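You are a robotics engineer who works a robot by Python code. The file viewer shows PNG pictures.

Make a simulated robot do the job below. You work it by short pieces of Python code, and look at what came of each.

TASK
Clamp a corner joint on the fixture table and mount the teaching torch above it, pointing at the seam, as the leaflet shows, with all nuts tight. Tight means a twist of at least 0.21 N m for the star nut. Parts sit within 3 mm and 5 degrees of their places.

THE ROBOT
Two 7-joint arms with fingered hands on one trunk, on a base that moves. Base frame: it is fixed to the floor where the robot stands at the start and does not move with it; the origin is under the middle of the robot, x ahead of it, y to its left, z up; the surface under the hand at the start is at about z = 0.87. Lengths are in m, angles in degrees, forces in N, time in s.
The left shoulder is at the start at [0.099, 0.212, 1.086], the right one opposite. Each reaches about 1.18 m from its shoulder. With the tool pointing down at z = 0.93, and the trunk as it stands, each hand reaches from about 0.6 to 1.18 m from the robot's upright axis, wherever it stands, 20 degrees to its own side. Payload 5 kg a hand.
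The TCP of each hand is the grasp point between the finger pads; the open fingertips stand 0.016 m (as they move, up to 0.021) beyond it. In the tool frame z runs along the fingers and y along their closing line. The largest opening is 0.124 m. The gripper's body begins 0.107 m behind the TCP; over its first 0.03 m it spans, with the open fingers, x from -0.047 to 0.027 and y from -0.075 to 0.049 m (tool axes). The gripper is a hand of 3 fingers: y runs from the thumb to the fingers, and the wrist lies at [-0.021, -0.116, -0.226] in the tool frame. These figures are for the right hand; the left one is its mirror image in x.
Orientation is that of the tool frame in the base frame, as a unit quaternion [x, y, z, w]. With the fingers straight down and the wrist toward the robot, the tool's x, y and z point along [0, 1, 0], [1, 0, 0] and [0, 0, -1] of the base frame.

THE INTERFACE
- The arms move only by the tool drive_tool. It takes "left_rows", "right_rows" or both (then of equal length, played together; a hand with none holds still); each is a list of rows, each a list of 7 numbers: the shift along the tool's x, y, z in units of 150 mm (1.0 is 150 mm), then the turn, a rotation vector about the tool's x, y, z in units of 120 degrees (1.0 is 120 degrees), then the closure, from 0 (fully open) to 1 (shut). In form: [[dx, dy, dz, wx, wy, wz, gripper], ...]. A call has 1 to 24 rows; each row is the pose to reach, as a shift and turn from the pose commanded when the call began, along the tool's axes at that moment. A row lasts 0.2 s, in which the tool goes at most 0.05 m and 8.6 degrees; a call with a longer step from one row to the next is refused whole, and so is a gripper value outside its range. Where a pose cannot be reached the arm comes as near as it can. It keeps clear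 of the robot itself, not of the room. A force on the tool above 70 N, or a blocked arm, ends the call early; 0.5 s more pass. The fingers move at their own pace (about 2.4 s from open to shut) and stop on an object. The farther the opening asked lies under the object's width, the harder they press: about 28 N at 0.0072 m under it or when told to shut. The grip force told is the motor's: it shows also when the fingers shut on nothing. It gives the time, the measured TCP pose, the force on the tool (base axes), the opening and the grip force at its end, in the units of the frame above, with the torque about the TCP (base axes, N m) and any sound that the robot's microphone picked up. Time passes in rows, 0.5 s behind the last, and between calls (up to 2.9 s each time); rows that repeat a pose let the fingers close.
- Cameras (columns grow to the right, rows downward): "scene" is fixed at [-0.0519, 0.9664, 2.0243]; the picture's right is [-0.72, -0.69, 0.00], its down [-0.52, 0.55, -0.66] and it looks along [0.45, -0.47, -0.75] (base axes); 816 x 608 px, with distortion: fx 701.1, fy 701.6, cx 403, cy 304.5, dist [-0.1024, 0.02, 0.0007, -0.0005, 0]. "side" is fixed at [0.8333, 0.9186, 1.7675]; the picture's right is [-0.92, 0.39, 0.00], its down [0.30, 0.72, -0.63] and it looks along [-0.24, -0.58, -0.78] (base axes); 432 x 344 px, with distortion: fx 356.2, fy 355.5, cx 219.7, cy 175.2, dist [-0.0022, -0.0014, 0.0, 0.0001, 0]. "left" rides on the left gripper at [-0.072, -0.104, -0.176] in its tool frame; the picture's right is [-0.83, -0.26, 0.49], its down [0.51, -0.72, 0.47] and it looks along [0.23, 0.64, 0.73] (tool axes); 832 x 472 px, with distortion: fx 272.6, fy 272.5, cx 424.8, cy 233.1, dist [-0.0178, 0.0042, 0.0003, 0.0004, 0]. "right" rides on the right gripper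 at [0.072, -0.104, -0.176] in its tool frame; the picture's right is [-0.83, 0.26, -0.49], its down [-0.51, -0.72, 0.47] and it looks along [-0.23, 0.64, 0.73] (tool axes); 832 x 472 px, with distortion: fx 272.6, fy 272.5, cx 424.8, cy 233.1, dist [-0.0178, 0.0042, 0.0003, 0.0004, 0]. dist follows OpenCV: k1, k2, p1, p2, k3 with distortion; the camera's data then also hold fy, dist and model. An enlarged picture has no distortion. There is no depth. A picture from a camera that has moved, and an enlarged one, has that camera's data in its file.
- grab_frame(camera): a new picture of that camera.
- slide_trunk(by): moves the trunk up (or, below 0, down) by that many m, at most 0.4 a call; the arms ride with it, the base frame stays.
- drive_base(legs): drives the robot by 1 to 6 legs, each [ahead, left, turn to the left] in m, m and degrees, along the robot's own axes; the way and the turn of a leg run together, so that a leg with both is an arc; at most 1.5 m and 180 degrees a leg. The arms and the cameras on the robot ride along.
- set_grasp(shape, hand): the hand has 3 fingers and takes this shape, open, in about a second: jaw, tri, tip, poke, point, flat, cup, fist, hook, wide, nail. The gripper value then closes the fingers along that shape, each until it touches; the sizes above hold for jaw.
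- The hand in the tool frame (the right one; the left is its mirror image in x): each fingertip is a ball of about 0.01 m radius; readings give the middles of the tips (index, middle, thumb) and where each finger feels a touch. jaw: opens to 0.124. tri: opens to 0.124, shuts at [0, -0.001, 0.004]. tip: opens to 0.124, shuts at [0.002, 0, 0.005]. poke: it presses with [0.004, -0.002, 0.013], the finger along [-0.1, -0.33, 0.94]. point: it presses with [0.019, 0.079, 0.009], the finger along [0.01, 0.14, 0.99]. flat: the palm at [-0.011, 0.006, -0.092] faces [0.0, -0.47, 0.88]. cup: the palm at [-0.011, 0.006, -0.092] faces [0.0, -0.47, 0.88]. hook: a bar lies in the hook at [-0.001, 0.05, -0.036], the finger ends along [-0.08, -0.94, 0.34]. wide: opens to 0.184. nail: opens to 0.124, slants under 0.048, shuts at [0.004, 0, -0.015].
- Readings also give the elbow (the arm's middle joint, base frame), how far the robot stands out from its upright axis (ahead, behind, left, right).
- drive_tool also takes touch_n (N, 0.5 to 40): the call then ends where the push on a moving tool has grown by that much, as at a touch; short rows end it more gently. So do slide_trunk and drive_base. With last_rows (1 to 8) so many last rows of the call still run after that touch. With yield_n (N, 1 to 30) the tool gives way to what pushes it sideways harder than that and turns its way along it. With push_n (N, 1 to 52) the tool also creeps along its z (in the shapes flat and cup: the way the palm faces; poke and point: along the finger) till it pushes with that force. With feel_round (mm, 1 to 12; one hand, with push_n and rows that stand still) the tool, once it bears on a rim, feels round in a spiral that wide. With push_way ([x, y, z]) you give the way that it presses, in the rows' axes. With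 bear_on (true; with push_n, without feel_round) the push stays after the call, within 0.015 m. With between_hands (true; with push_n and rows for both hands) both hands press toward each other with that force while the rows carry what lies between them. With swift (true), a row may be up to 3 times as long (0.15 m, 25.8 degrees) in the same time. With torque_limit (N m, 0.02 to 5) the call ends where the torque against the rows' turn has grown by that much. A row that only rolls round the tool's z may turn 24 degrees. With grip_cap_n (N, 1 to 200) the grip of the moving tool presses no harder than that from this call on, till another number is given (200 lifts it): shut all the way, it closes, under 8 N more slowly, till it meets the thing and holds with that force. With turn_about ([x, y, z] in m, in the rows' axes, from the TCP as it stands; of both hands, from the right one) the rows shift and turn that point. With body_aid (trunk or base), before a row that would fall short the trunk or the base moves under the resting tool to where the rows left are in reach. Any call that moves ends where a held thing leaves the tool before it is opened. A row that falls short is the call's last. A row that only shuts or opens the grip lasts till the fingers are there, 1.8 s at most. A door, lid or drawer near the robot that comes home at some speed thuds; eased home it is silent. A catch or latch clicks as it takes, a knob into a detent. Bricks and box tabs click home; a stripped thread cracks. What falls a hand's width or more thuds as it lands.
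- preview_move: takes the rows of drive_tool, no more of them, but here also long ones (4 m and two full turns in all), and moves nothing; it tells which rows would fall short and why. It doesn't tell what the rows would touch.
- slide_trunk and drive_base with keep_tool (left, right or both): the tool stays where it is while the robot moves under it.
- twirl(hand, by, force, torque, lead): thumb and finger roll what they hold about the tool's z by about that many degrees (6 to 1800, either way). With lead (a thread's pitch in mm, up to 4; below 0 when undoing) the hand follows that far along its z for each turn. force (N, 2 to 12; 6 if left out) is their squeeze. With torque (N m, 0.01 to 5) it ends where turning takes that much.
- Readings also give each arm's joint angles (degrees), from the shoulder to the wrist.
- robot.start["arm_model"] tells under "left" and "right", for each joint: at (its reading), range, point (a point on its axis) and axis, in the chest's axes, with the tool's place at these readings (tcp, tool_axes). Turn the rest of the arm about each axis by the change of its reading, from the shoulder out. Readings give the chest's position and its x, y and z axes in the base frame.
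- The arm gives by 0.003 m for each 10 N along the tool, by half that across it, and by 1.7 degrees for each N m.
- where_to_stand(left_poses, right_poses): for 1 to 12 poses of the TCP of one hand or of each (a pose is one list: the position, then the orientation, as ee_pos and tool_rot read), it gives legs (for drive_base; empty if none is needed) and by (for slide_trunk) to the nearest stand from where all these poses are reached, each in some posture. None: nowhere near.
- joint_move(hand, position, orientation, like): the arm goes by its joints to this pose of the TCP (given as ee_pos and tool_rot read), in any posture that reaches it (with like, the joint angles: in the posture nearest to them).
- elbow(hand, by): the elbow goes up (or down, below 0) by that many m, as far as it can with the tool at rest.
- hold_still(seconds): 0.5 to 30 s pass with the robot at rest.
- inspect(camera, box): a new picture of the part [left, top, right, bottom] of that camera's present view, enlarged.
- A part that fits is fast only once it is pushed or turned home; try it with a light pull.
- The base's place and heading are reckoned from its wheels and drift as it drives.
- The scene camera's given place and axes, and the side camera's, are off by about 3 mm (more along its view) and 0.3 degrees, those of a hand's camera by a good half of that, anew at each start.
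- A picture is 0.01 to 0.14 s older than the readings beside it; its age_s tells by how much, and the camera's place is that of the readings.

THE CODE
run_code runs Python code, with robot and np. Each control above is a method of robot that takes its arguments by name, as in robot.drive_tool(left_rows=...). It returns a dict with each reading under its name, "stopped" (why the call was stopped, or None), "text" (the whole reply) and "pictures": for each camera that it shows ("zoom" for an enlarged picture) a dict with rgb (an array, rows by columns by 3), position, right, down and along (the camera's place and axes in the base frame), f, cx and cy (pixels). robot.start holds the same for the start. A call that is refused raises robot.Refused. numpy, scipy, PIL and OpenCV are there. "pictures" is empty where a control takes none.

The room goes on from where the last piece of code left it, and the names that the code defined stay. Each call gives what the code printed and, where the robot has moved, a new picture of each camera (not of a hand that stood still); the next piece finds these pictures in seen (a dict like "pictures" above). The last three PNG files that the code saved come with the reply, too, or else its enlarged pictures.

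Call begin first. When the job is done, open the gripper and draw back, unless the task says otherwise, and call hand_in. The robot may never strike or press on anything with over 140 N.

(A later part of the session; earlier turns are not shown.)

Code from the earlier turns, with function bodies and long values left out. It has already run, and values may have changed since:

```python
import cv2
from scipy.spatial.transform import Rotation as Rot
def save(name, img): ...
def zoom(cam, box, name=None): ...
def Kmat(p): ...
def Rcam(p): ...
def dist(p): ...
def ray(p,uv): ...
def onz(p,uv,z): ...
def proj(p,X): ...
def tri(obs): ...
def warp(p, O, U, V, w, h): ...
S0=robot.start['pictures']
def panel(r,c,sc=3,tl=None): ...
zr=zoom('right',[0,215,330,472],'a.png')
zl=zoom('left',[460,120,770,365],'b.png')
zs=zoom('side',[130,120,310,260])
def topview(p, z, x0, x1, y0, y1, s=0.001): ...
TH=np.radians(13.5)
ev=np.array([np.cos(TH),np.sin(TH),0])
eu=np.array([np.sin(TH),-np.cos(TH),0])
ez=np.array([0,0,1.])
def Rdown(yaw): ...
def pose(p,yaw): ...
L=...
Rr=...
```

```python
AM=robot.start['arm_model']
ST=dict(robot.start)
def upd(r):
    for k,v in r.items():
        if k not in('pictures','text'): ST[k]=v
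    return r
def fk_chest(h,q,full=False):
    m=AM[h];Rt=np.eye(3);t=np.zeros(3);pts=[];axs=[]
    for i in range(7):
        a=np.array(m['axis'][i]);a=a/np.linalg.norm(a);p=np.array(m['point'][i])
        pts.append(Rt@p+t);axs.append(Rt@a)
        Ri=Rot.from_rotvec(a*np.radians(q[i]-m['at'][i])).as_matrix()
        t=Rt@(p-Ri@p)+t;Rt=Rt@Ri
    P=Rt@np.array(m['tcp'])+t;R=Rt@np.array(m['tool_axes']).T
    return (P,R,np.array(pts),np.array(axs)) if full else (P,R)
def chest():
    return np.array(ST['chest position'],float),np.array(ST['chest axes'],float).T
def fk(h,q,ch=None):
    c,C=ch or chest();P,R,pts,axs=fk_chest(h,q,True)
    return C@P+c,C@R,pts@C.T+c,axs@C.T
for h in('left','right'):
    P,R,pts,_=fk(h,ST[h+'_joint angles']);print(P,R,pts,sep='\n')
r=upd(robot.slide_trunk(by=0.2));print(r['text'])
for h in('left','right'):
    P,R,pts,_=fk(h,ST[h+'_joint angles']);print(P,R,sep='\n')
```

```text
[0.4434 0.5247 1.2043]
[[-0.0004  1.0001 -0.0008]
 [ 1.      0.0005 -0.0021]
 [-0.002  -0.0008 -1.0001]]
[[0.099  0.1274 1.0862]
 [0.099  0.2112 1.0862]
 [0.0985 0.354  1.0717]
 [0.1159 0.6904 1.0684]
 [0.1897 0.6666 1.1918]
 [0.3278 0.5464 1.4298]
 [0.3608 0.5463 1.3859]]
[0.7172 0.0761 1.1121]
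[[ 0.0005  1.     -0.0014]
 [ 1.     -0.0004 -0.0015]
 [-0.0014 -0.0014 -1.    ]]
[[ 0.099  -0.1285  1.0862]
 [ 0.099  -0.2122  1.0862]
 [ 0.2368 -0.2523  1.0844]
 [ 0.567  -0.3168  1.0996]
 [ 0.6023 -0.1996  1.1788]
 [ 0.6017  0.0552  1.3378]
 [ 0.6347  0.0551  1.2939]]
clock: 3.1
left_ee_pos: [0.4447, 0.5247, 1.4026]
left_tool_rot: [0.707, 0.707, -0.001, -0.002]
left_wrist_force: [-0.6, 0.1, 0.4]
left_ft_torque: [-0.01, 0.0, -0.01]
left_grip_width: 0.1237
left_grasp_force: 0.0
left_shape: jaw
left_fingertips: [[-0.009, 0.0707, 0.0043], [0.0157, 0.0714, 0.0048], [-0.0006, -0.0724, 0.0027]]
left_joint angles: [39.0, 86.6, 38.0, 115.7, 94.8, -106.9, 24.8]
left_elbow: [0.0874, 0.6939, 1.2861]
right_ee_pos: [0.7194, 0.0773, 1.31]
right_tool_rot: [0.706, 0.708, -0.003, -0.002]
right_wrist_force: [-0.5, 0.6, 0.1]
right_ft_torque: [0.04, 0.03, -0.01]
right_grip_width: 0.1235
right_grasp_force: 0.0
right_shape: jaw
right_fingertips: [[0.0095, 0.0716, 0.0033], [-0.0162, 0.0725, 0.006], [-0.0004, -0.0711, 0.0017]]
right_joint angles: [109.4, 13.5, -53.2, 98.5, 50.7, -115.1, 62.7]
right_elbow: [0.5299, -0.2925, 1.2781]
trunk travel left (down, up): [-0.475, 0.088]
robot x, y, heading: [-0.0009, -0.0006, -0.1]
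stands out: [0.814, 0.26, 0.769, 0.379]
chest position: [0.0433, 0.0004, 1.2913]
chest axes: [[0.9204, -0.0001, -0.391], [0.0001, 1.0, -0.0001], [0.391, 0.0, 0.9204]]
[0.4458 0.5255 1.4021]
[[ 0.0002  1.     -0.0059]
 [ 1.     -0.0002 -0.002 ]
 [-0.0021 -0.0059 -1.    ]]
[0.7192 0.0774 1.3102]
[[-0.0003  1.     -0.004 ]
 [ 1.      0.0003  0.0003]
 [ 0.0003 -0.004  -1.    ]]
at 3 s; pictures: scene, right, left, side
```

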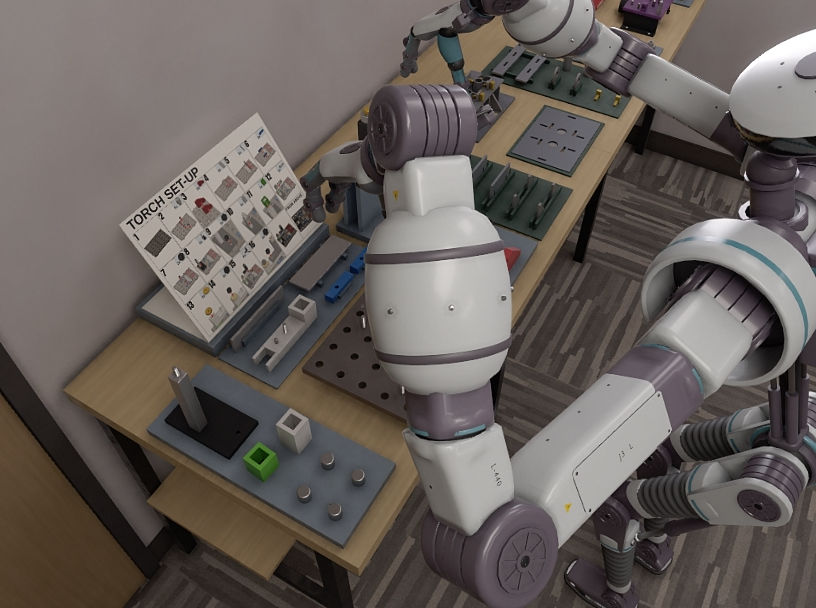

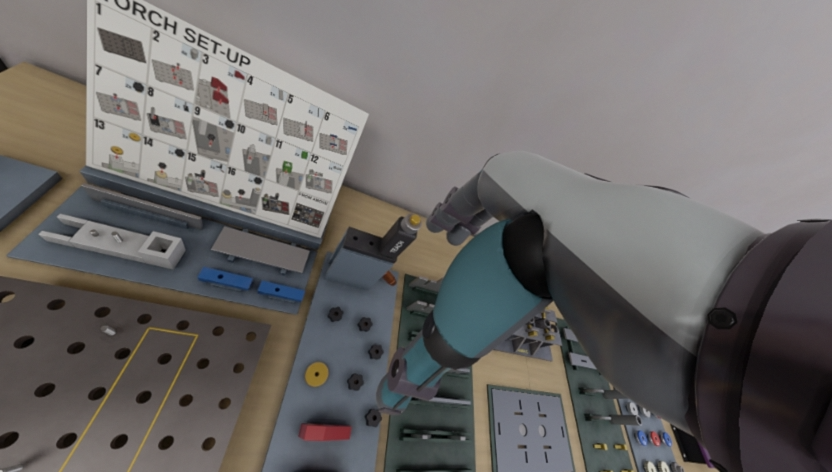

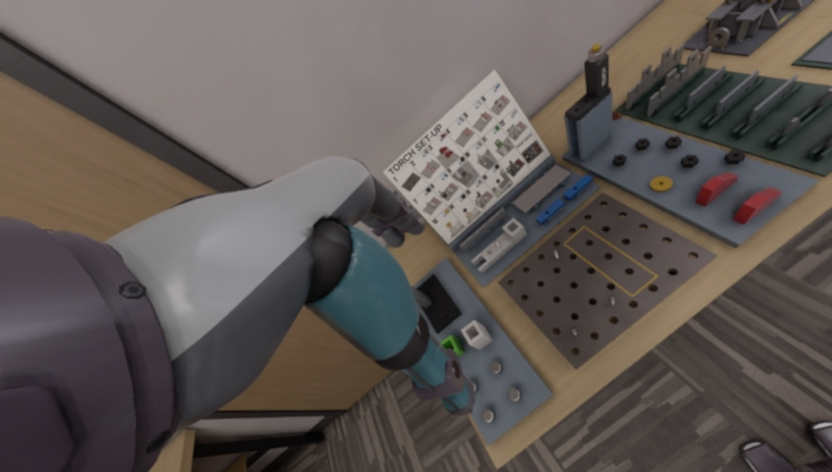

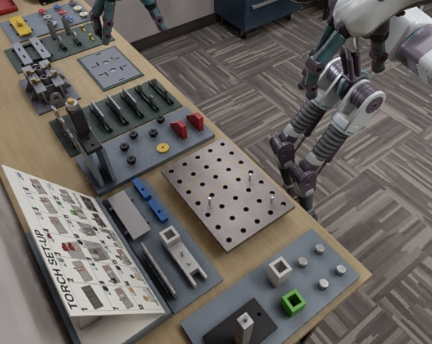

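```python
S1=dict(seen)
LIM=np.array(AM['left']['range'])
def rv2m(a,ang):
    K=np.array([[0,-a[2],a[1]],[a[2],0,-a[0]],[-a[1],a[0],0]])
    return np.eye(3)+np.sin(ang)*K+(1-np.cos(ang))*K@K
_A={h:(np.array(AM[h]['axis'])/np.linalg.norm(AM[h]['axis'],axis=1,keepdims=True),np.array(AM[h]['point']),np.array(AM[h]['at']),np.array(AM[h]['tcp']),Rot.from_matrix(np.array(AM[h]['tool_axes']).T).as_matrix()) for h in('left','right')}
def fk_chest(h,q,full=False):
    A,Pp,at,tcp,TA=_A[h];Rt=np.eye(3);t=np.zeros(3);pts=np.zeros((7,3));axs=np.zeros((7,3))
    for i in range(7):
        pts[i]=Rt@Pp[i]+t;axs[i]=Rt@A[i]
        Ri=rv2m(A[i],np.radians(q[i]-at[i]))
        t=Rt@(Pp[i]-Ri@Pp[i])+t;Rt=Rt@Ri
    P=Rt@tcp+t;R=Rt@TA
    return (P,R,pts,axs) if full else (P,R)
def ik(h,P,R,q0,ch=None,it=60,center=True):
    q=np.array(q0,float);mid=LIM.mean(1);half=(LIM[:,1]-LIM[:,0])/2
    for k in range(it):
        p,r,pts,axs=fk(h,q,ch)
        e=np.r_[P-p,0.3*cv2.Rodrigues(R@r.T)[0].ravel()]
        J=np.vstack([np.cross(axs,p-pts).T,0.3*axs.T])
        Ji=J.T@np.linalg.inv(J@J.T+1e-4*np.eye(6))
        dq=Ji@e
        if center and k<it-10:
            s=(q-mid)/half
            dq+=(np.eye(7)-Ji@J)@(-0.15*s**5)
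        n=np.abs(dq).max()
        if n>0.3:dq*=0.3/n
        q=np.clip(q+np.degrees(dq),LIM[:,0],LIM[:,1])
    p,r,pts,axs=fk(h,q,ch)
    err=np.linalg.norm(np.r_[P-p,0.3*cv2.Rodrigues(R@r.T)[0].ravel()])
    return q,err,np.min(np.minimum(q-LIM[:,0],LIM[:,1]-q)),pts
TC=np.array([0.568,0.326,0.905])
def T(u,v,z): return np.array([TC[0],TC[1],0])+eu*u+ev*v+ez*z
def toT(P):
    P=np.array(P);return np.stack([(P-TC)@eu,(P-TC)@ev,P[...,2]],-1)
c0,C0=chest()
def chest_at(d,lat):
    Rz=Rot.from_euler('z',TH).as_matrix()
    return T(lat,-d,0)+Rz@c0,Rz@C0
qL=[39,60,0,90,60,-70,25];qR=[60,40,-20,90,60,-70,40]
tests=[('left',-0.38,-0.09,0.91),('left',-0.37,0.22,0.98),('left',0.05,-0.1,0.93),('left',-0.15,0,1.12),('left',-0.1,0.22,0.91),('right',0.32,-0.09,0.91),('right',0.3,0.27,1.13),('right',0.1,0.28,0.9),('right',0.05,0,0.92),('right',-0.15,0,1.12),('right',-0.125,-0.075,0.95)]
for d in(0.62,0.7):
    print('d',d)
    for h,u,v,z in tests:
        s=''
        for yaw in(-135,-90,-45,0,45,90,135):
            q,err,mg,pts=ik(h,T(u,v,z),Rdown(13.5+yaw),qL if h=='left' else qR,chest_at(d,0))
            s+='%4d:%s '%(yaw,('%3d'%mg if err<0.002 else ' --'))
        print(h.ljust(5),(u,v,z),s)
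```

```text
d 0.62
left  (-0.38, -0.09, 0.91) -135: 19  -90: 33  -45: 21    0:  9   45:  7   90:  0  135: -- 
left  (-0.37, 0.22, 0.98) -135:  2  -90: 23  -45: 41    0: 41   45: 19   90: --  135:  1 
left  (0.05, -0.1, 0.93) -135: 33  -90: 23  -45: 12    0:  7   45:  0   90: --  135: -- 
left  (-0.15, 0, 1.12) -135: 18  -90: 33  -45: 20    0: 13   45: 11   90:  8  135: -- 
left  (-0.1, 0.22, 0.91) -135: 14  -90: 35  -45: 47    0: 35   45:  8   90:  0  135: -- 
right (0.32, -0.09, 0.91) -135: --  -90:  1  -45:  6    0:  6   45: 16   90: 29  135: 21 
right (0.3, 0.27, 1.13) -135: --  -90:  5  -45: 17    0: 34   45: 36   90: 17  135: -- 
right (0.1, 0.28, 0.9) -135: --  -90: --  -45: 16    0: 40   45: 49   90: 33  135: -- 
right (0.05, 0, 0.92) -135: --  -90: --  -45:  8    0: 18   45: 22   90: 35  135: 27 
right (-0.15, 0, 1.12) -135: --  -90:  4  -45: 16    0: 24   45: 29   90: 40  135: 26 
right (-0.125, -0.075, 0.95) -135: --  -90: --  -45: 10    0: 13   45: 19   90: 29  135: 33 
d 0.7
left  (-0.38, -0.09, 0.91) -135: 17  -90: 33  -45: 31    0: 19   45: 16   90:  2  135: -- 
left  (-0.37, 0.22, 0.98) -135: --  -90:  6  -45: 40    0: 43   45: 23   90:  1  135: -- 
left  (0.05, -0.1, 0.93) -135: 30  -90: 34  -45: 22    0: 14   45:  1   90: --  135: -- 
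left  (-0.15, 0, 1.12) -135: 15  -90: 31  -45: 32    0: 24   45: 13   90:  8  135: -- 
left  (-0.1, 0.22, 0.91) -135: --  -90: 31  -45: 46    0: 40   45: 16   90:  0  135: -- 
right (0.32, -0.09, 0.91) -135: --  -90:  3  -45: 13    0: 16   45: 27   90: 36  135: 19 
right (0.3, 0.27, 1.13) -135: --  -90:  1  -45: 19    0: 37   45: 35   90: --  135: -- 
right (0.1, 0.28, 0.9) -135: --  -90: --  -45: 26    0: 41   45: 40   90: --  135: -- 
right (0.05, 0, 0.92) -135: --  -90:  0  -45:  7    0: 26   45: 34   90: 40  135: 24 
right (-0.15, 0, 1.12) -135: --  -90:  7  -45: 15    0: 24   45: 38   90: 38  135: 21 
right (-0.125, -0.075, 0.95) -135: --  -90: --  -45: 11    0: 17   45: 29   90: 41  135: 30
at 3 s; pictures: none, as the robot has not moved
```

```python
r=upd(robot.drive_base(legs=[[-0.093,0.167,0],[0,0,13.6]]));print(r['text'])
```

```text
clock: 6.5
left_ee_pos: [0.2138, 0.7827, 1.4048]
left_tool_rot: [0.619, 0.785, -0.002, 0.0]
left_wrist_force: [0.1, 0.2, 0.2]
left_ft_torque: [-0.02, -0.04, 0.03]
left_grip_width: 0.1237
left_grasp_force: 0.1
left_shape: jaw
left_fingertips: [[-0.009, 0.0707, 0.0043], [0.0157, 0.0714, 0.0048], [-0.0006, -0.0724, 0.0027]]
left_joint angles: [39.1, 86.7, 38.1, 115.7, 94.8, -106.9, 24.8]
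left_elbow: [-0.1667, 0.8617, 1.2868]
right_ee_pos: [0.5848, 0.412, 1.3134]
right_tool_rot: [0.619, 0.786, -0.001, 0.0]
right_wrist_force: [-0.2, 0.0, 0.1]
right_ft_torque: [-0.03, -0.02, 0.01]
right_grip_width: 0.1235
right_grasp_force: 0.0
right_shape: jaw
right_fingertips: [[0.0095, 0.0716, 0.0033], [-0.0162, 0.0725, 0.006], [-0.0004, -0.0711, 0.0017]]
right_joint angles: [109.5, 13.4, -53.1, 98.5, 50.7, -115.1, 62.7]
right_elbow: [0.4926, 0.0045, 1.2769]
trunk travel left (down, up): [-0.475, 0.089]
robot x, y, heading: [-0.0955, 0.1682, 13.5]
stands out: [0.812, 0.26, 0.77, 0.378]
chest position: [-0.053, 0.1781, 1.2912]
chest axes: [[0.8952, 0.2163, -0.3898], [-0.2352, 0.9719, -0.0008], [0.3787, 0.0924, 0.9209]]
at 6 s; pictures: scene, right, left, side
```

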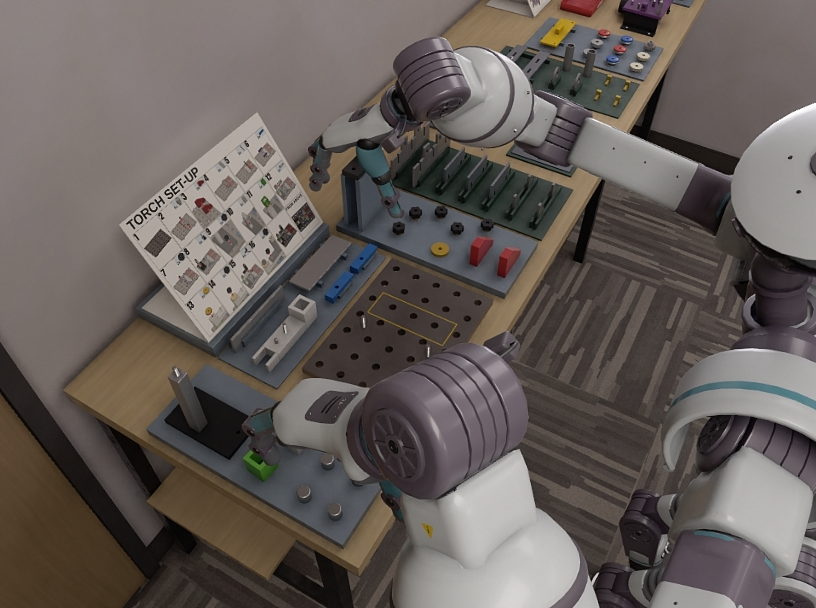

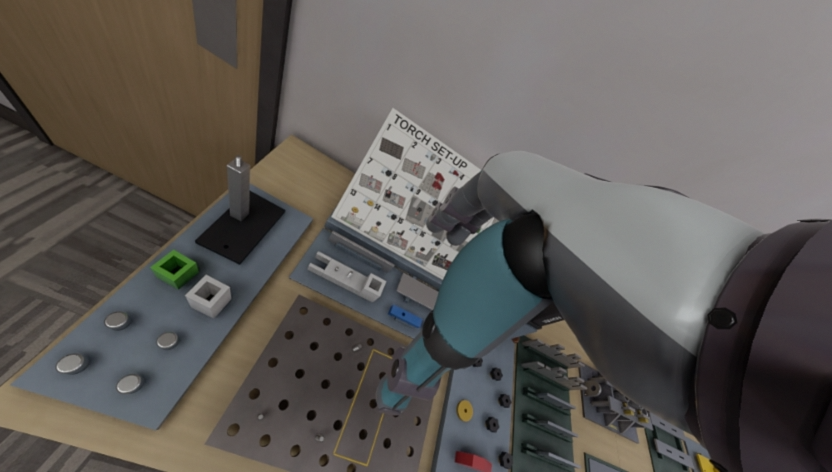

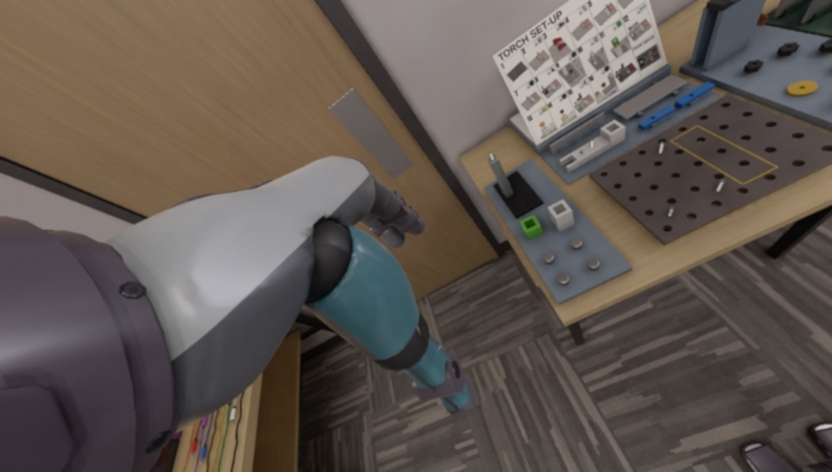

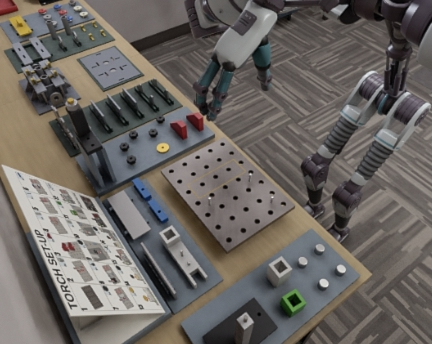

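```python
print(ST['left_ee_pos'],ST['left_tool_rot'],type(ST['left_tool_rot']))
G={'left':0.0,'right':0.0}
LAST={}
def cur(h):
    return np.array(ST[h+'_ee_pos'],float),Rot.from_quat(ST[h+'_tool_rot']).as_matrix()
def mkrow(R0,dP,R1,g):
    return [float(x) for x in np.r_[R0.T@dP/0.15,Rot.from_matrix(R0.T@R1).as_rotvec()/np.radians(120),g]]
def drive(h,rows,**kw):
    r=robot.drive_tool(**{h+'_rows':rows},**kw);upd(r);G[h]=rows[-1][6];LAST['r']=r
    return r
def status(h,tag=''):
    P,R=cur(h)
    yaw=np.degrees(np.arctan2(R[1,1],R[0,1]))-np.degrees(TH)
    tilt=np.array([R[:,2]@eu,R[:,2]@ev])
    F=np.array(ST[h+'_wrist_force']);M=np.array(ST[h+'_ft_torque'])
    print(tag,h,'T',np.round(toT(P),4),'yaw %.1f'%yaw,'tilt',np.round(np.degrees(tilt),1),'F',np.round([F@eu,F@ev,F[2]],1),'M',np.round([M@eu,M@ev,M[2]],2),'w %.4f'%ST[h+'_grip_width'],'gf %.1f'%ST[h+'_grasp_force'],'stop:',ST.get('stopped'))
def extra(r):
    known=('clock','left_ee','right_ee','left_tool','right_tool','left_wrist','right_wrist','left_ft','right_ft','left_grip_w','right_grip_w','left_grasp','right_grasp','left_shape','right_shape','left_fingertips','right_fingertips','left_joint','right_joint','left_elbow','right_elbow','trunk travel','robot x','stands out','chest ')
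    s=[l for l in r['text'].split('\n') if not l.startswith(known)]
    if s:print('   >>',' | '.join(s))
def line_rows(h,P,R,g,step=0.04,astep=7.5,ease=True):
    P0,R0=cur(h);dP=np.array(P)-P0;rv=Rot.from_matrix(R0.T@R).as_rotvec()
    n=max(1,int(np.ceil(max(np.linalg.norm(dP)/step,np.degrees(np.linalg.norm(rv))/astep))))
    return [mkrow(R0,dP*k/n,R0@Rot.from_rotvec(rv*k/n).as_matrix(),g) for k in range(1,n+1)]
def go(h,P,R=None,g=None,step=0.04,astep=7.5,fix=1,quiet=False,**kw):
    if R is None:R=cur(h)[1]
    if np.isscalar(R):R=RT(R)
    if g is None:g=G[h]
    while True:
        rows=line_rows(h,P,R,g,step,astep)
        more=len(rows)>23
        r=drive(h,rows[:24] if more else rows+rows[-1:],**kw)
        if r['stopped']:
            extra(r);status(h,'STOP');return r
        if not more:break
    if not quiet:extra(r);status(h)
    return r
def RT(yaw):return Rdown(np.degrees(TH)+yaw)
def prev(h,P,R):
    if np.isscalar(R):R=RT(R)
    rows=line_rows(h,P,R,G[h])
    if len(rows)>24: rows=[rows[int(round(i))] for i in np.linspace(0,len(rows)-1,24)]
    print(robot.preview_move(**{h+'_rows':rows})['text'])
prev('right',T(0.2,0.0,1.15),20)
prev('left',T(-0.25,-0.05,1.15),-20)
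```

```text
[0.2138, 0.7827, 1.4048] [0.619, 0.785, -0.002, 0.0] <class 'list'>
every row is in reach
right fingertips at the last pose, as now bent (base frame): [[0.671, 0.178, 1.145], [0.685, 0.158, 1.144], [0.556, 0.092, 1.147]]
every row is in reach
left fingertips at the last pose, as now bent (base frame): [[0.532, 0.541, 1.145], [0.535, 0.566, 1.144], [0.391, 0.566, 1.147]]
at 6 s; pictures: scene, side
```

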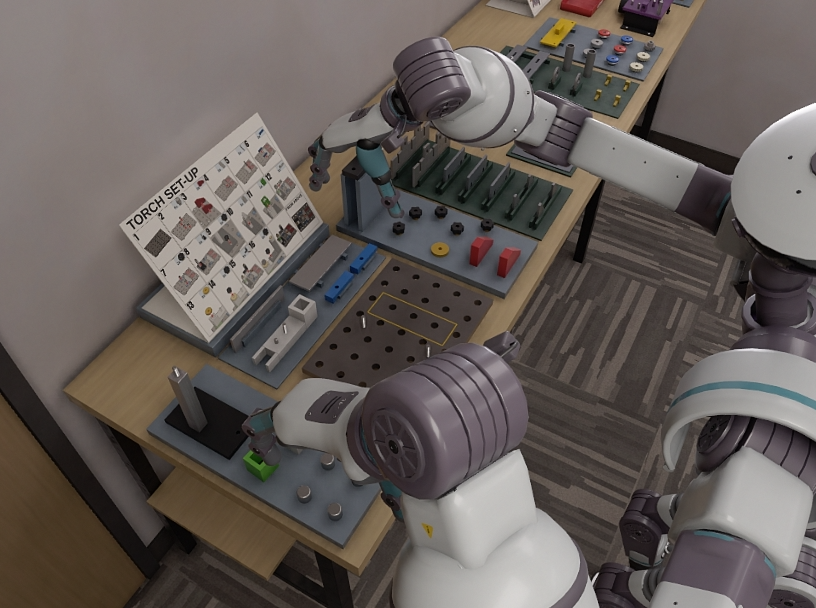

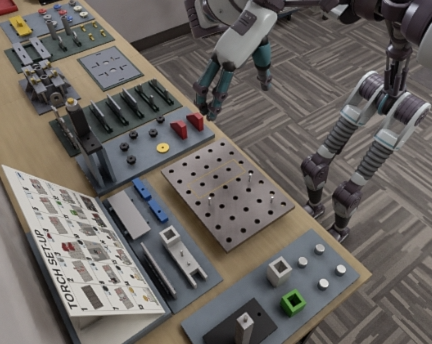

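```python
go('right',T(0.2,0.0,1.15),20)
go('left',T(-0.25,-0.05,1.15),-20)
print(ST['left_joint angles'],ST['right_joint angles'],ST['chest position'])
```

```text
>> right joints allow a turn about the tool's z of: [150.0, -200.0]
 right T [0.2012 0.0024 1.149 ] yaw 19.9 tilt [-0.4 -0.1] F [-0.1 -0.2 -0.5] M [-0.01  0.   -0.01] w 0.1235 gf 0.0 stop: None
   >> left joints allow a turn about the tool's z of: [200.0, -130.0]
 left T [-0.2508 -0.049   1.1504] yaw -19.8 tilt [ 0.1 -0.2] F [-0.  -0.9  0.8] M [ 0.02 -0.03 -0.01] w 0.1237 gf 0.1 stop: None
[-7.6, 123.0, 30.6, 125.1, 85.6, -40.7, 43.9] [95.2, 57.2, -56.5, 118.9, 68.1, -81.0, 36.8] [-0.053, 0.178, 1.2938]
at 12 s; pictures: scene, right, left, side
```

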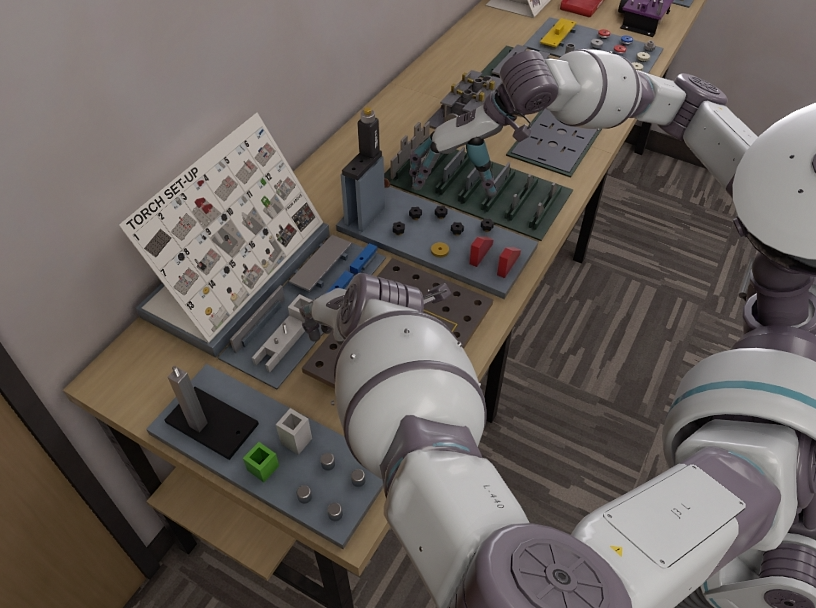

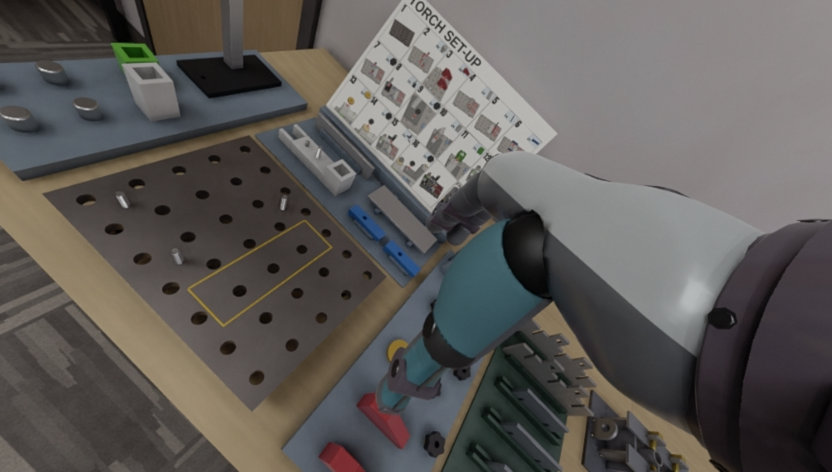

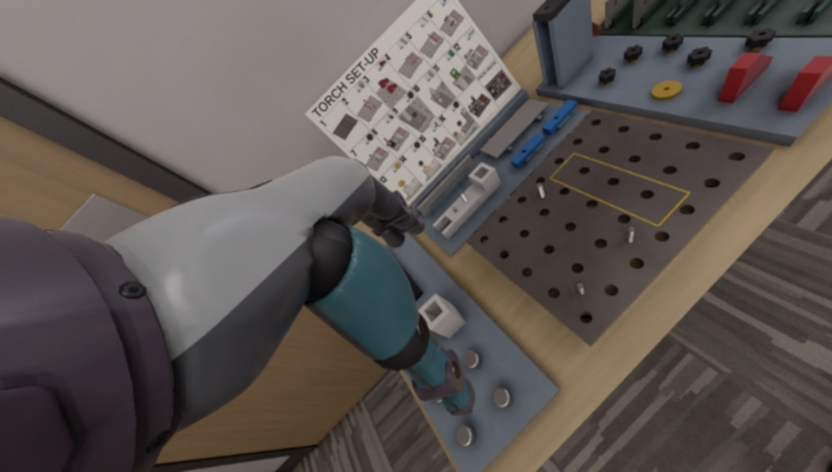

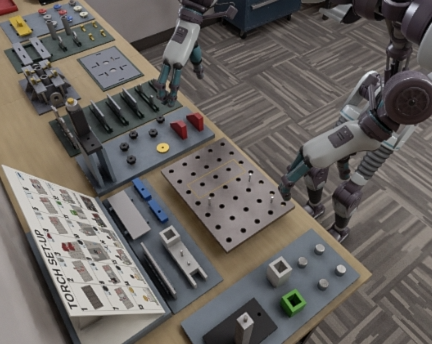

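```python
from scipy.optimize import least_squares
from scipy import ndimage as ndi
def hole(i,j,z=None): return T((i-3)*0.05,(j-2)*0.05,TC[2] if z is None else z)
def tview(p,z,u0,u1,v0,v1,s=0.0005):
    w=int(round((u1-u0)/s));h=int(round((v1-v0)/s))
    return warp(p,T(u0,v1,z),eu*s,-ev*s,w,h)
def zoom_on(cam,X,margin=15,minw=139):
    p=robot.grab_frame(camera=cam)['pictures'][cam]
    uv=proj(p,X);Hh,Ww=p['rgb'].shape[:2]
    l,t=uv.min(0)-margin;r_,b=uv.max(0)+margin
    return zoom(cam,[max(0,l),max(0,t),min(Ww,r_),min(Hh,b)])
def circ_fit(p,C,r0,search=0.006,s=0.0002,sign=1,rtol=0.002):
    # disc dark(sign=1) in plane z=C[2]; returns centre, radius, rms
    n=int((r0+search+0.004)/s)
    im=warp(p,C-eu*n*s+ev*n*s,eu*s,-ev*s,2*n+1,2*n+1).astype(np.float32)
    if (im.sum(2)==0).mean()>0.02: return None
    g=cv2.GaussianBlur(im.mean(2),(0,0),1.5)
    gx=cv2.Sobel(g,cv2.CV_32F,1,0);gy=cv2.Sobel(g,cv2.CV_32F,0,1)
    R=r0/s;k=int(R+4);yy,xx=np.mgrid[-k:k+1,-k:k+1];rr=np.hypot(xx,yy)+1e-6
    ring=np.exp(-((rr-R)/2.0)**2)
    mag=np.hypot(gx,gy)+1e-3;w=np.minimum(mag,np.percentile(mag,85))/mag
    sc=cv2.filter2D(gx*w,-1,(ring*xx/rr).astype(np.float32))+cv2.filter2D(gy*w,-1,(ring*yy/rr).astype(np.float32))
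    sc*=sign
    m=int(search/s);sub=sc[n-m:n+m+1,n-m:n+m+1];iy,ix=np.unravel_index(sub.argmax(),sub.shape)
    c=np.array([ix+n-m,iy+n-m],float)
    th=np.linspace(0,2*np.pi,48,endpoint=False);rs=np.arange(R-rtol/s,R+rtol/s,0.25)
    X=c[0]+np.outer(np.cos(th),rs);Y=c[1]+np.outer(np.sin(th),rs)
    pr=ndi.map_coordinates(g,[Y,X],order=1);d=sign*np.gradient(pr,axis=1);ii=d.argmax(1)
    px=X[np.arange(48),ii];py=Y[np.arange(48),ii]
    f=lambda a:np.hypot(px-a[0],py-a[1])-a[2]
    o=least_squares(f,[c[0],c[1],R],loss='cauchy',f_scale=0.7)
    a=o.x
    return C+eu*(a[0]-n)*s-ev*(a[1]-n)*s,a[2]*s,np.percentile(np.abs(f(a)),75)*s
VIEWS=[]
ALLH=np.array([hole(i,j) for i in range(7) for j in range(5)])
def grab_grid(cam,search=0.008,r0=0.008,skip=()):
    p=zoom_on(cam,ALLH,20);obs=[]
    for i in range(7):
        for j in range(5):
            if (i,j) in skip:continue
            o=circ_fit(p,hole(i,j),r0,search)
            if o and o[2]<0.0003 and abs(o[1]-r0)<0.0008: obs.append((i,j,proj(p,o[0])[0],o[0],o[1]))
    v=dict(cam=cam,p=p,obs=obs,tcp=cur(cam) if cam in('left','right') else None)
    if obs:
        d=np.array([toT(o[3])-toT(hole(o[0],o[1])) for o in obs])
        print(cam,len(obs),'mean',d.mean(0),'sd',d.std(0),'r',np.mean([o[4] for o in obs]))
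    else:print(cam,'none')
    VIEWS.append(v);return v
a=grab_grid('left');b=grab_grid('right');c=grab_grid('side')
save('a.png',np.vstack([tview(v['p'],0.905,-0.2,0.2,-0.14,0.14) for v in(a,b)]))
```

```text
left 35 mean [-0.0019  0.001   0.    ] sd [0.0008 0.0006 0.    ] r 0.007752946849329187
right 34 mean [0.0002 0.0009 0.    ] sd [0.0004 0.0007 0.    ] r 0.00796172399562387
side 35 mean [ 0.0016 -0.0011  0.    ] sd [0.0001 0.0001 0.    ] r 0.007843009756450928
at 12 s; pictures: a.png
```

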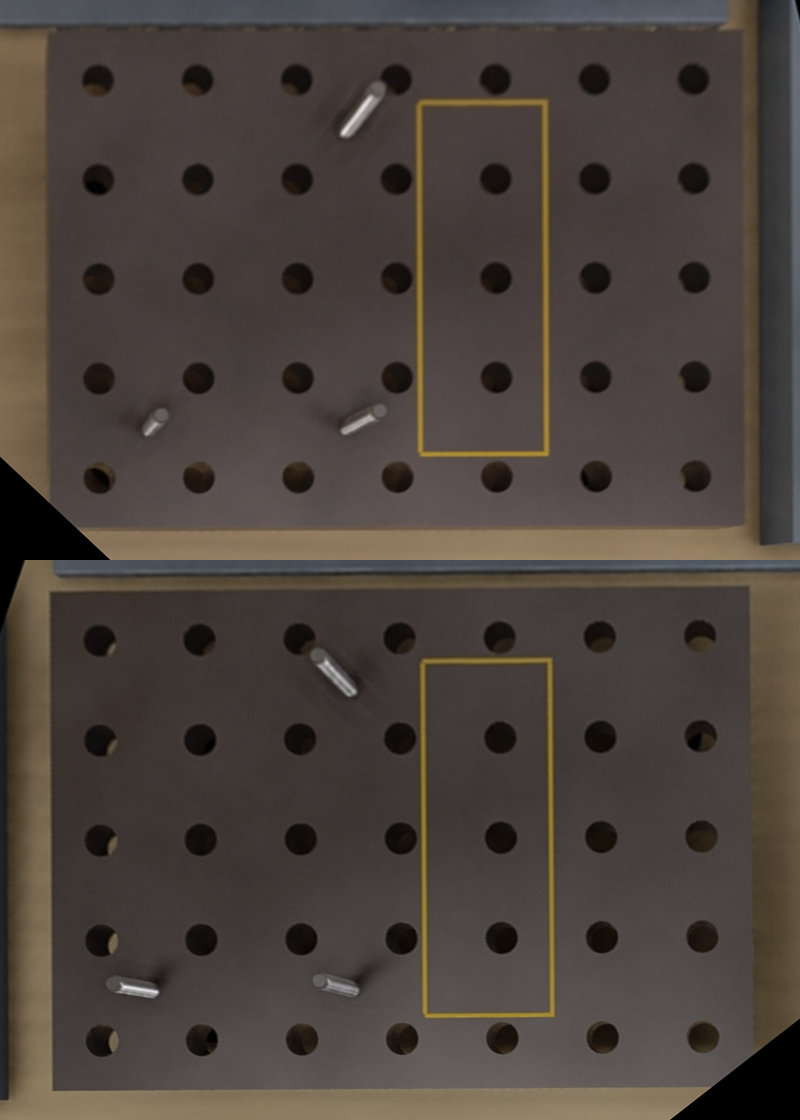

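```python
go('left',T(-0.40,-0.08,1.2),-20,quiet=True)
for P,y in [(T(0.13,0.03,1.05),0),(T(0.08,0.12,1.08),50),(T(-0.02,0.14,1.08),95),(T(0.12,-0.03,1.0),15),(T(0.13,-0.06,1.08),-25)]:
    go('right',P,y);robot.hold_still(seconds=0.5);upd(robot.hold_still(seconds=0.5));grab_grid('right')
go('right',T(0.36,-0.05,1.2),20,quiet=True)
go('left',T(-0.2,-0.03,1.15),0,quiet=True)
for P,y in [(T(-0.13,0.03,1.05),0),(T(-0.08,0.12,1.1),-50),(T(0.02,0.14,1.1),-95),(T(-0.12,-0.03,1.0),-15),(T(-0.13,-0.06,1.08),25)]:
    go('left',P,y);upd(robot.hold_still(seconds=0.5));grab_grid('left')
go('left',T(-0.36,-0.05,1.12),-20)
grab_grid('scene');grab_grid('side')
```

```text
>> right joints allow a turn about the tool's z of: [110.0, -230.0]
 right T [0.1284 0.028  1.0499] yaw 0.2 tilt [0.4 0.2] F [-0.  -0.1  0.1] M [-0.04 -0.01  0.03] w 0.1236 gf 0.0 stop: None
right 28 mean [0.0003 0.0047 0.    ] sd [0.001  0.0009 0.    ] r 0.008049749627171112
   >> right joints allow a turn about the tool's z of: [180.0, -160.0]
 right T [0.0808 0.1214 1.0809] yaw 50.0 tilt [-0.5 -0.2] F [-0.6  0.6 -0.3] M [-0.01  0.   -0.01] w 0.1236 gf 0.0 stop: None
right 31 mean [-0.0001  0.0036  0.    ] sd [0.0008 0.0009 0.    ] r 0.008016582827481394
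   >> right joints allow a turn about the tool's z of: [230.0, -100.0]
 right T [-0.019   0.1402  1.0794] yaw 95.0 tilt [-0.2  0.4] F [ 0.5 -0.   0. ] M [0. 0. 0.] w 0.1236 gf 0.0 stop: None
right 28 mean [0.0004 0.004  0.    ] sd [0.0007 0.0008 0.    ] r 0.007955801807063434
   >> right joints allow a turn about the tool's z of: [110.0, -220.0]
 right T [ 0.1205 -0.0301  1.0004] yaw 14.9 tilt [ 0.2 -0.2] F [ 1.1  0.  -0.2] M [-0.01  0.02 -0.02] w 0.1236 gf 0.2 stop: None
right 30 mean [-0.0006  0.0041  0.    ] sd [0.0009 0.0009 0.    ] r 0.00799506412700927
   >> right joints allow a turn about the tool's z of: [70.0, -270.0]
 right T [ 0.1296 -0.0593  1.0812] yaw -24.9 tilt [ 0.2 -0.1] F [ 0.7 -0.1  0.4] M [-0.07 -0.02 -0.03] w 0.1236 gf 0.1 stop: None
right 27 mean [0.0006 0.0044 0.    ] sd [0.001  0.0009 0.    ] r 0.00804892728197433
   >> left joints allow a turn about the tool's z of: [150.0, -60.0]
 left T [-0.1313  0.0276  1.0522] yaw -0.0 tilt [-0.2  0.3] F [0.4 0.2 1.1] M [0.05 0.02 0.01] w 0.1238 gf 0.1 stop: None
left 28 mean [-0.0012  0.0018  0.    ] sd [0.0006 0.0004 0.    ] r 0.00784472420878495
   >> left joints allow a turn about the tool's z of: [40.0, -70.0]
 left T [-0.0795  0.121   1.098 ] yaw -50.4 tilt [ 0.4 -0.1] F [ 0.1  0.1 -0.1] M [-0.06  0.02  0.  ] w 0.1238 gf 0.1 stop: None
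left 30 mean [-0.0017  0.0034  0.    ] sd [0.0003 0.0004 0.    ] r 0.007798257647605346
   >> left hand out of reach, approached as far as the arm can: row 4 (row 4: joint 2 at its end (1 is at the shoulder); short by 0.014 m and 6.0 degrees) | left joints allow a turn about the tool's z of: [0.0, -60.0]
 left T [-0.0268  0.1322  1.0983] yaw -74.0 tilt [ 0.  -0.2] F [-0.8 -0.3 -0.1] M [-0.   -0.02  0.03] w 0.1238 gf 0.1 stop: None
left 28 mean [-0.0004  0.0037  0.    ] sd [0.0002 0.0004 0.    ] r 0.007760165709939247
   >> left joints allow a turn about the tool's z of: [150.0, -80.0]
 left T [-0.1199 -0.0288  1.0001] yaw -15.1 tilt [-0.2 -0.1] F [ 0.7 -1.1 -0.3] M [ 0.01 -0.02  0.  ] w 0.1238 gf 0.0 stop: None
left 30 mean [0.0005 0.0012 0.    ] sd [0.0005 0.0003 0.    ] r 0.007776189952460314
   >> left joints allow a turn about the tool's z of: [220.0, -50.0]
 left T [-0.1316 -0.0597  1.0806] yaw 25.0 tilt [0.1 0.2] F [ 0.9 -0.1  0. ] M [ 0.01 -0.    0.02] w 0.1238 gf 0.0 stop: None
left 24 mean [0.0005 0.0013 0.    ] sd [0.0005 0.0005 0.    ] r 0.00784827172629829
   >> left joints allow a turn about the tool's z of: [190.0, -140.0]
 left T [-0.3608 -0.0502  1.1207] yaw -20.2 tilt [0.1 0.1] F [-0.6 -0.4 -0.1] M [-0.01 -0.01 -0.01] w 0.1238 gf 0.1 stop: None
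scene 30 mean [0.008  0.0012 0.    ] sd [0.0004 0.0004 0.    ] r 0.008099261219260122
side 34 mean [ 0.0016 -0.0011  0.    ] sd [0.0001 0.0001 0.    ] r 0.007829903125467294
at 47 s; pictures: scene, right, left, side, 094_zoom.png, 097_zoom.png, 099_zoom.png
```

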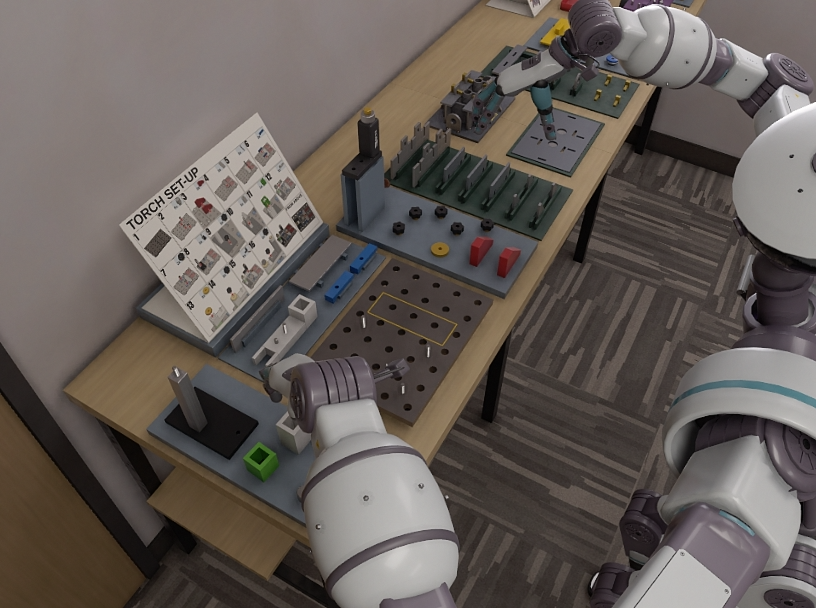

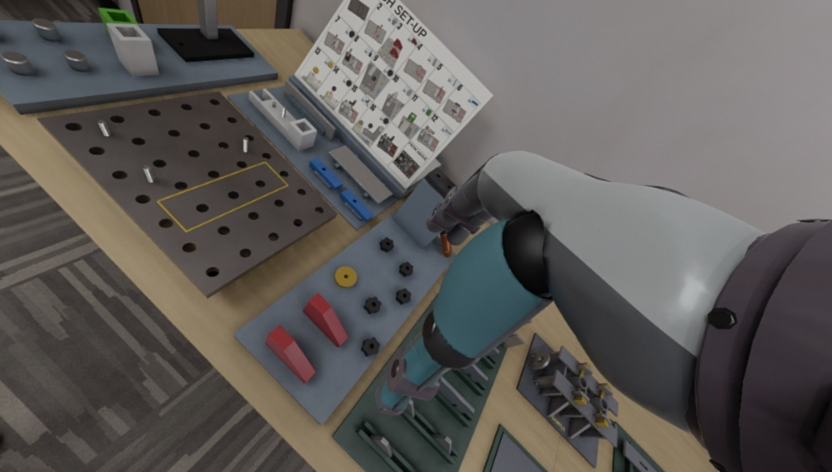

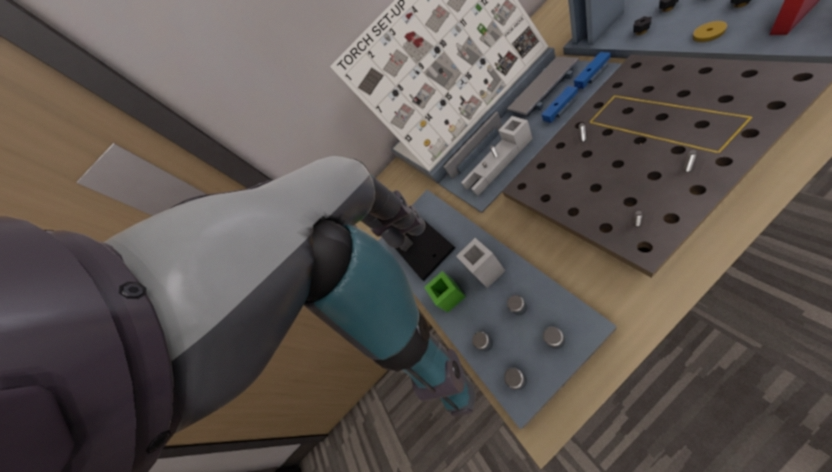

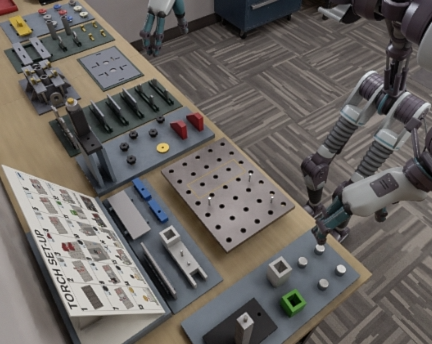

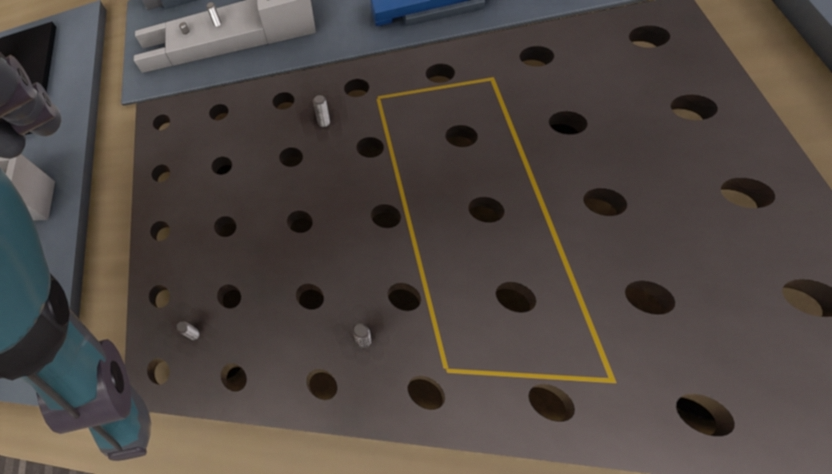

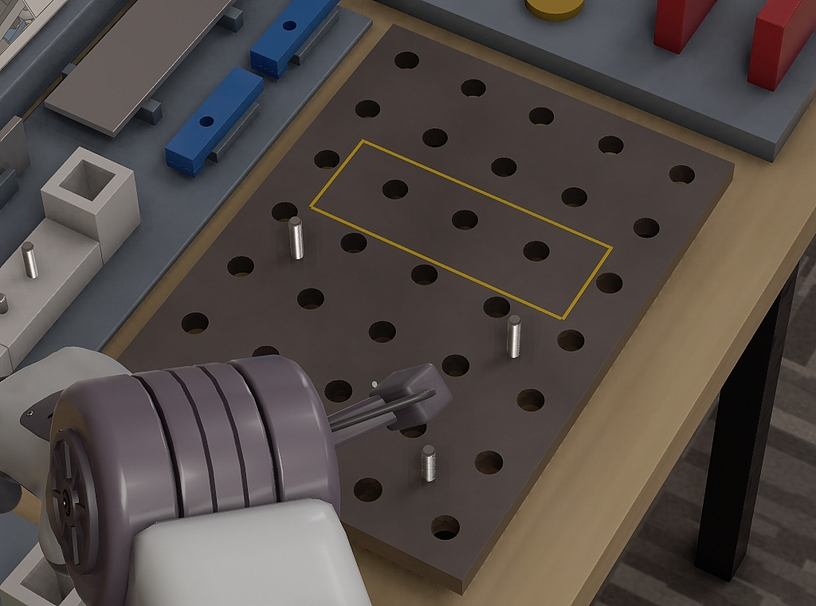

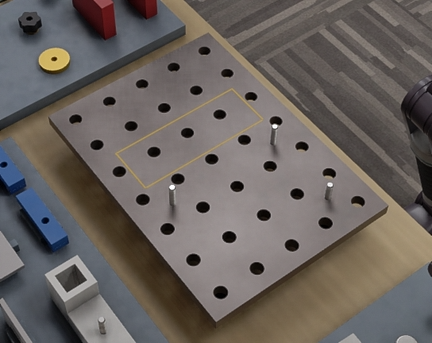

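```python
CAMS=['left','right','scene','side']
def corr(p,c):
    q=dict(p);R=Rcam(p)
    q['position']=np.array(p['position'])+R.T@c[:3]
    R2=Rot.from_rotvec(c[3:]).as_matrix()@R
    q['right'],q['down'],q['along']=R2
    return q
def gridpts(t,ij):
    a=t[3];v=np.array([np.cos(a),np.sin(a),0]);u=np.array([np.sin(a),-np.cos(a),0])
    return t[:3]+np.outer((ij[:,0]-3)*0.05,u)+np.outer((ij[:,1]-2)*0.05,v)
def BA(views,sp=0.0004,sr=np.radians(0.07)):
    D=[(np.array([o[:2] for o in v['obs']],float),np.array([o[2] for o in v['obs']])) for v in views]
    def res(x):
        out=[]
        for k,v in enumerate(views):
            c=x[4+6*CAMS.index(v['cam']):][:6];d=x[28+6*k:][:6]
            p=corr(v['p'],c+d);X=gridpts(x[:4],D[k][0])
            dd=np.linalg.norm(X-p['position'],axis=1)
            out.append((((proj(p,X)-D[k][1])*dd[:,None]/p['f'])/0.00015).ravel())
            s=1 if v['cam'] in('left','right') else 0.01
            out.append(d/np.r_[[sp*s]*3,[sr*s]*3])
        for i,cn in enumerate(CAMS):
            s=1 if i<2 else 2.5
            out.append(x[4+6*i:][:6]/np.r_[[0.002*s]*3,[np.radians(0.2*s)]*3])
        return np.concatenate(out)
    x0=np.r_[TC,TH,np.zeros(24+6*len(views))]
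    o=least_squares(res,x0,loss='soft_l1',x_scale=0.001)
    return o
o=BA(VIEWS);x=o.x
print(x[:3],np.degrees(x[3]),np.sqrt(np.mean(o.fun**2)))
for i,cn in enumerate(CAMS):print(cn,x[4+6*i:][:3]*1000,np.degrees(x[7+6*i:][:3]))
for k,v in enumerate(VIEWS):print(v['cam'],np.round(x[28+6*k:][:3]*1000,2),np.round(np.degrees(x[31+6*k:][:3]),2))
```

```text
[0.5716 0.3264 0.9057] 13.798027515729133 0.48104252983676854
left [-1.294  -1.3479 -0.6429] [-0.0488 -0.0046  0.1695]
right [-0.6857  0.4467  1.3439] [ 0.0579 -0.0077 -0.1697]
scene [-3.0303  3.1199 -0.3189] [ 0.0168  0.1168 -0.0089]
side [-0.5044  2.1249 -3.291 ] [0.0187 0.1436 0.1833]
left [-0.22 -0.48 -0.92] [-0.01  0.03 -0.02]
right [ 1.68 -1.04  0.18] [-0.12 -0.07  0.06]
side [-0. -0. -0.] [-0.  0.  0.]
right [-0.39  0.44 -0.16] [ 0.05  0.01 -0.01]
right [-0.07 -0.04  0.13] [0.02 0.01 0.04]
right [-0.14 -0.07  0.18] [-0.06  0.05 -0.02]
right [ 0.14 -0.12 -0.6 ] [ 0.07 -0.07 -0.01]
right [-0.06  0.53  0.06] [ 0.01  0.04 -0.07]
left [ 0.72 -0.47 -0.33] [-0.05  0.   -0.04]
left [ 0.11 -0.07  0.36] [ 0.05 -0.06  0.07]
left [0.06 1.13 0.38] [ 0.01 -0.06  0.  ]
left [-0.58  0.17  0.6 ] [ 0.04  0.04 -0.  ]
left [-0.03  0.11 -0.39] [-0.05  0.02  0.02]
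scene [-0.  0. -0.] [ 0.  0. -0.]
side [0. 0. 0.] [ 0. -0. -0.]
at 47 s; pictures: none, as the robot has not moved
```

```python
CAL={cn:x[4+6*i:][:6].copy() for i,cn in enumerate(CAMS)}
TC=x[:3].copy();TH=float(x[3])
ev=np.array([np.cos(TH),np.sin(TH),0]);eu=np.array([np.sin(TH),-np.cos(TH),0])
ZT=TC[2]
ALLH=np.array([hole(i,j) for i in range(7) for j in range(5)])
def frame(cam):
    p=corr(robot.grab_frame(camera=cam)['pictures'][cam],CAL[cam]);p['cam']=cam;return p
def zoom(cam,box,name=None):
    r=robot.inspect(camera=cam, box=[int(b) for b in box])
    p=corr(r['pictures']['zoom'],CAL[cam]);p['cam']=cam
    if cam in('left','right'):p['tcp']=cur(cam)
    if name: save(name,p['rgb'])
    return p
def look(cam,C,rad,name=None):
    p=frame(cam);uv=proj(p,C)[0];Hh,Ww=p['rgb'].shape[:2]
    d=(np.array(C)-p['position'])@p['along']
    hh=max(rad*p['f']/d,Hh/12);hw=hh*Ww/Hh
    hh=min(hh,Hh/2);hw=min(hw,Ww/2)
    cx=np.clip(uv[0],hw,Ww-hw);cy=np.clip(uv[1],hh,Hh-hh)
    return zoom(cam,[cx-hw,cy-hh,cx+hw,cy+hh],name)
def triT(obs):
    X,e=tri(obs);return np.round(toT(X),4),np.round(np.array(e)*1000,1)
pl=look('left',T(-0.33,-0.085,0.9),0.08,'a.png')
pr=look('right',T(-0.33,-0.085,0.9),0.08,'b.png')
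ps=look('side',T(-0.33,-0.085,0.9),0.08,'c.png')
```

```text
at 47 s; pictures: a.png, b.png, c.png
```

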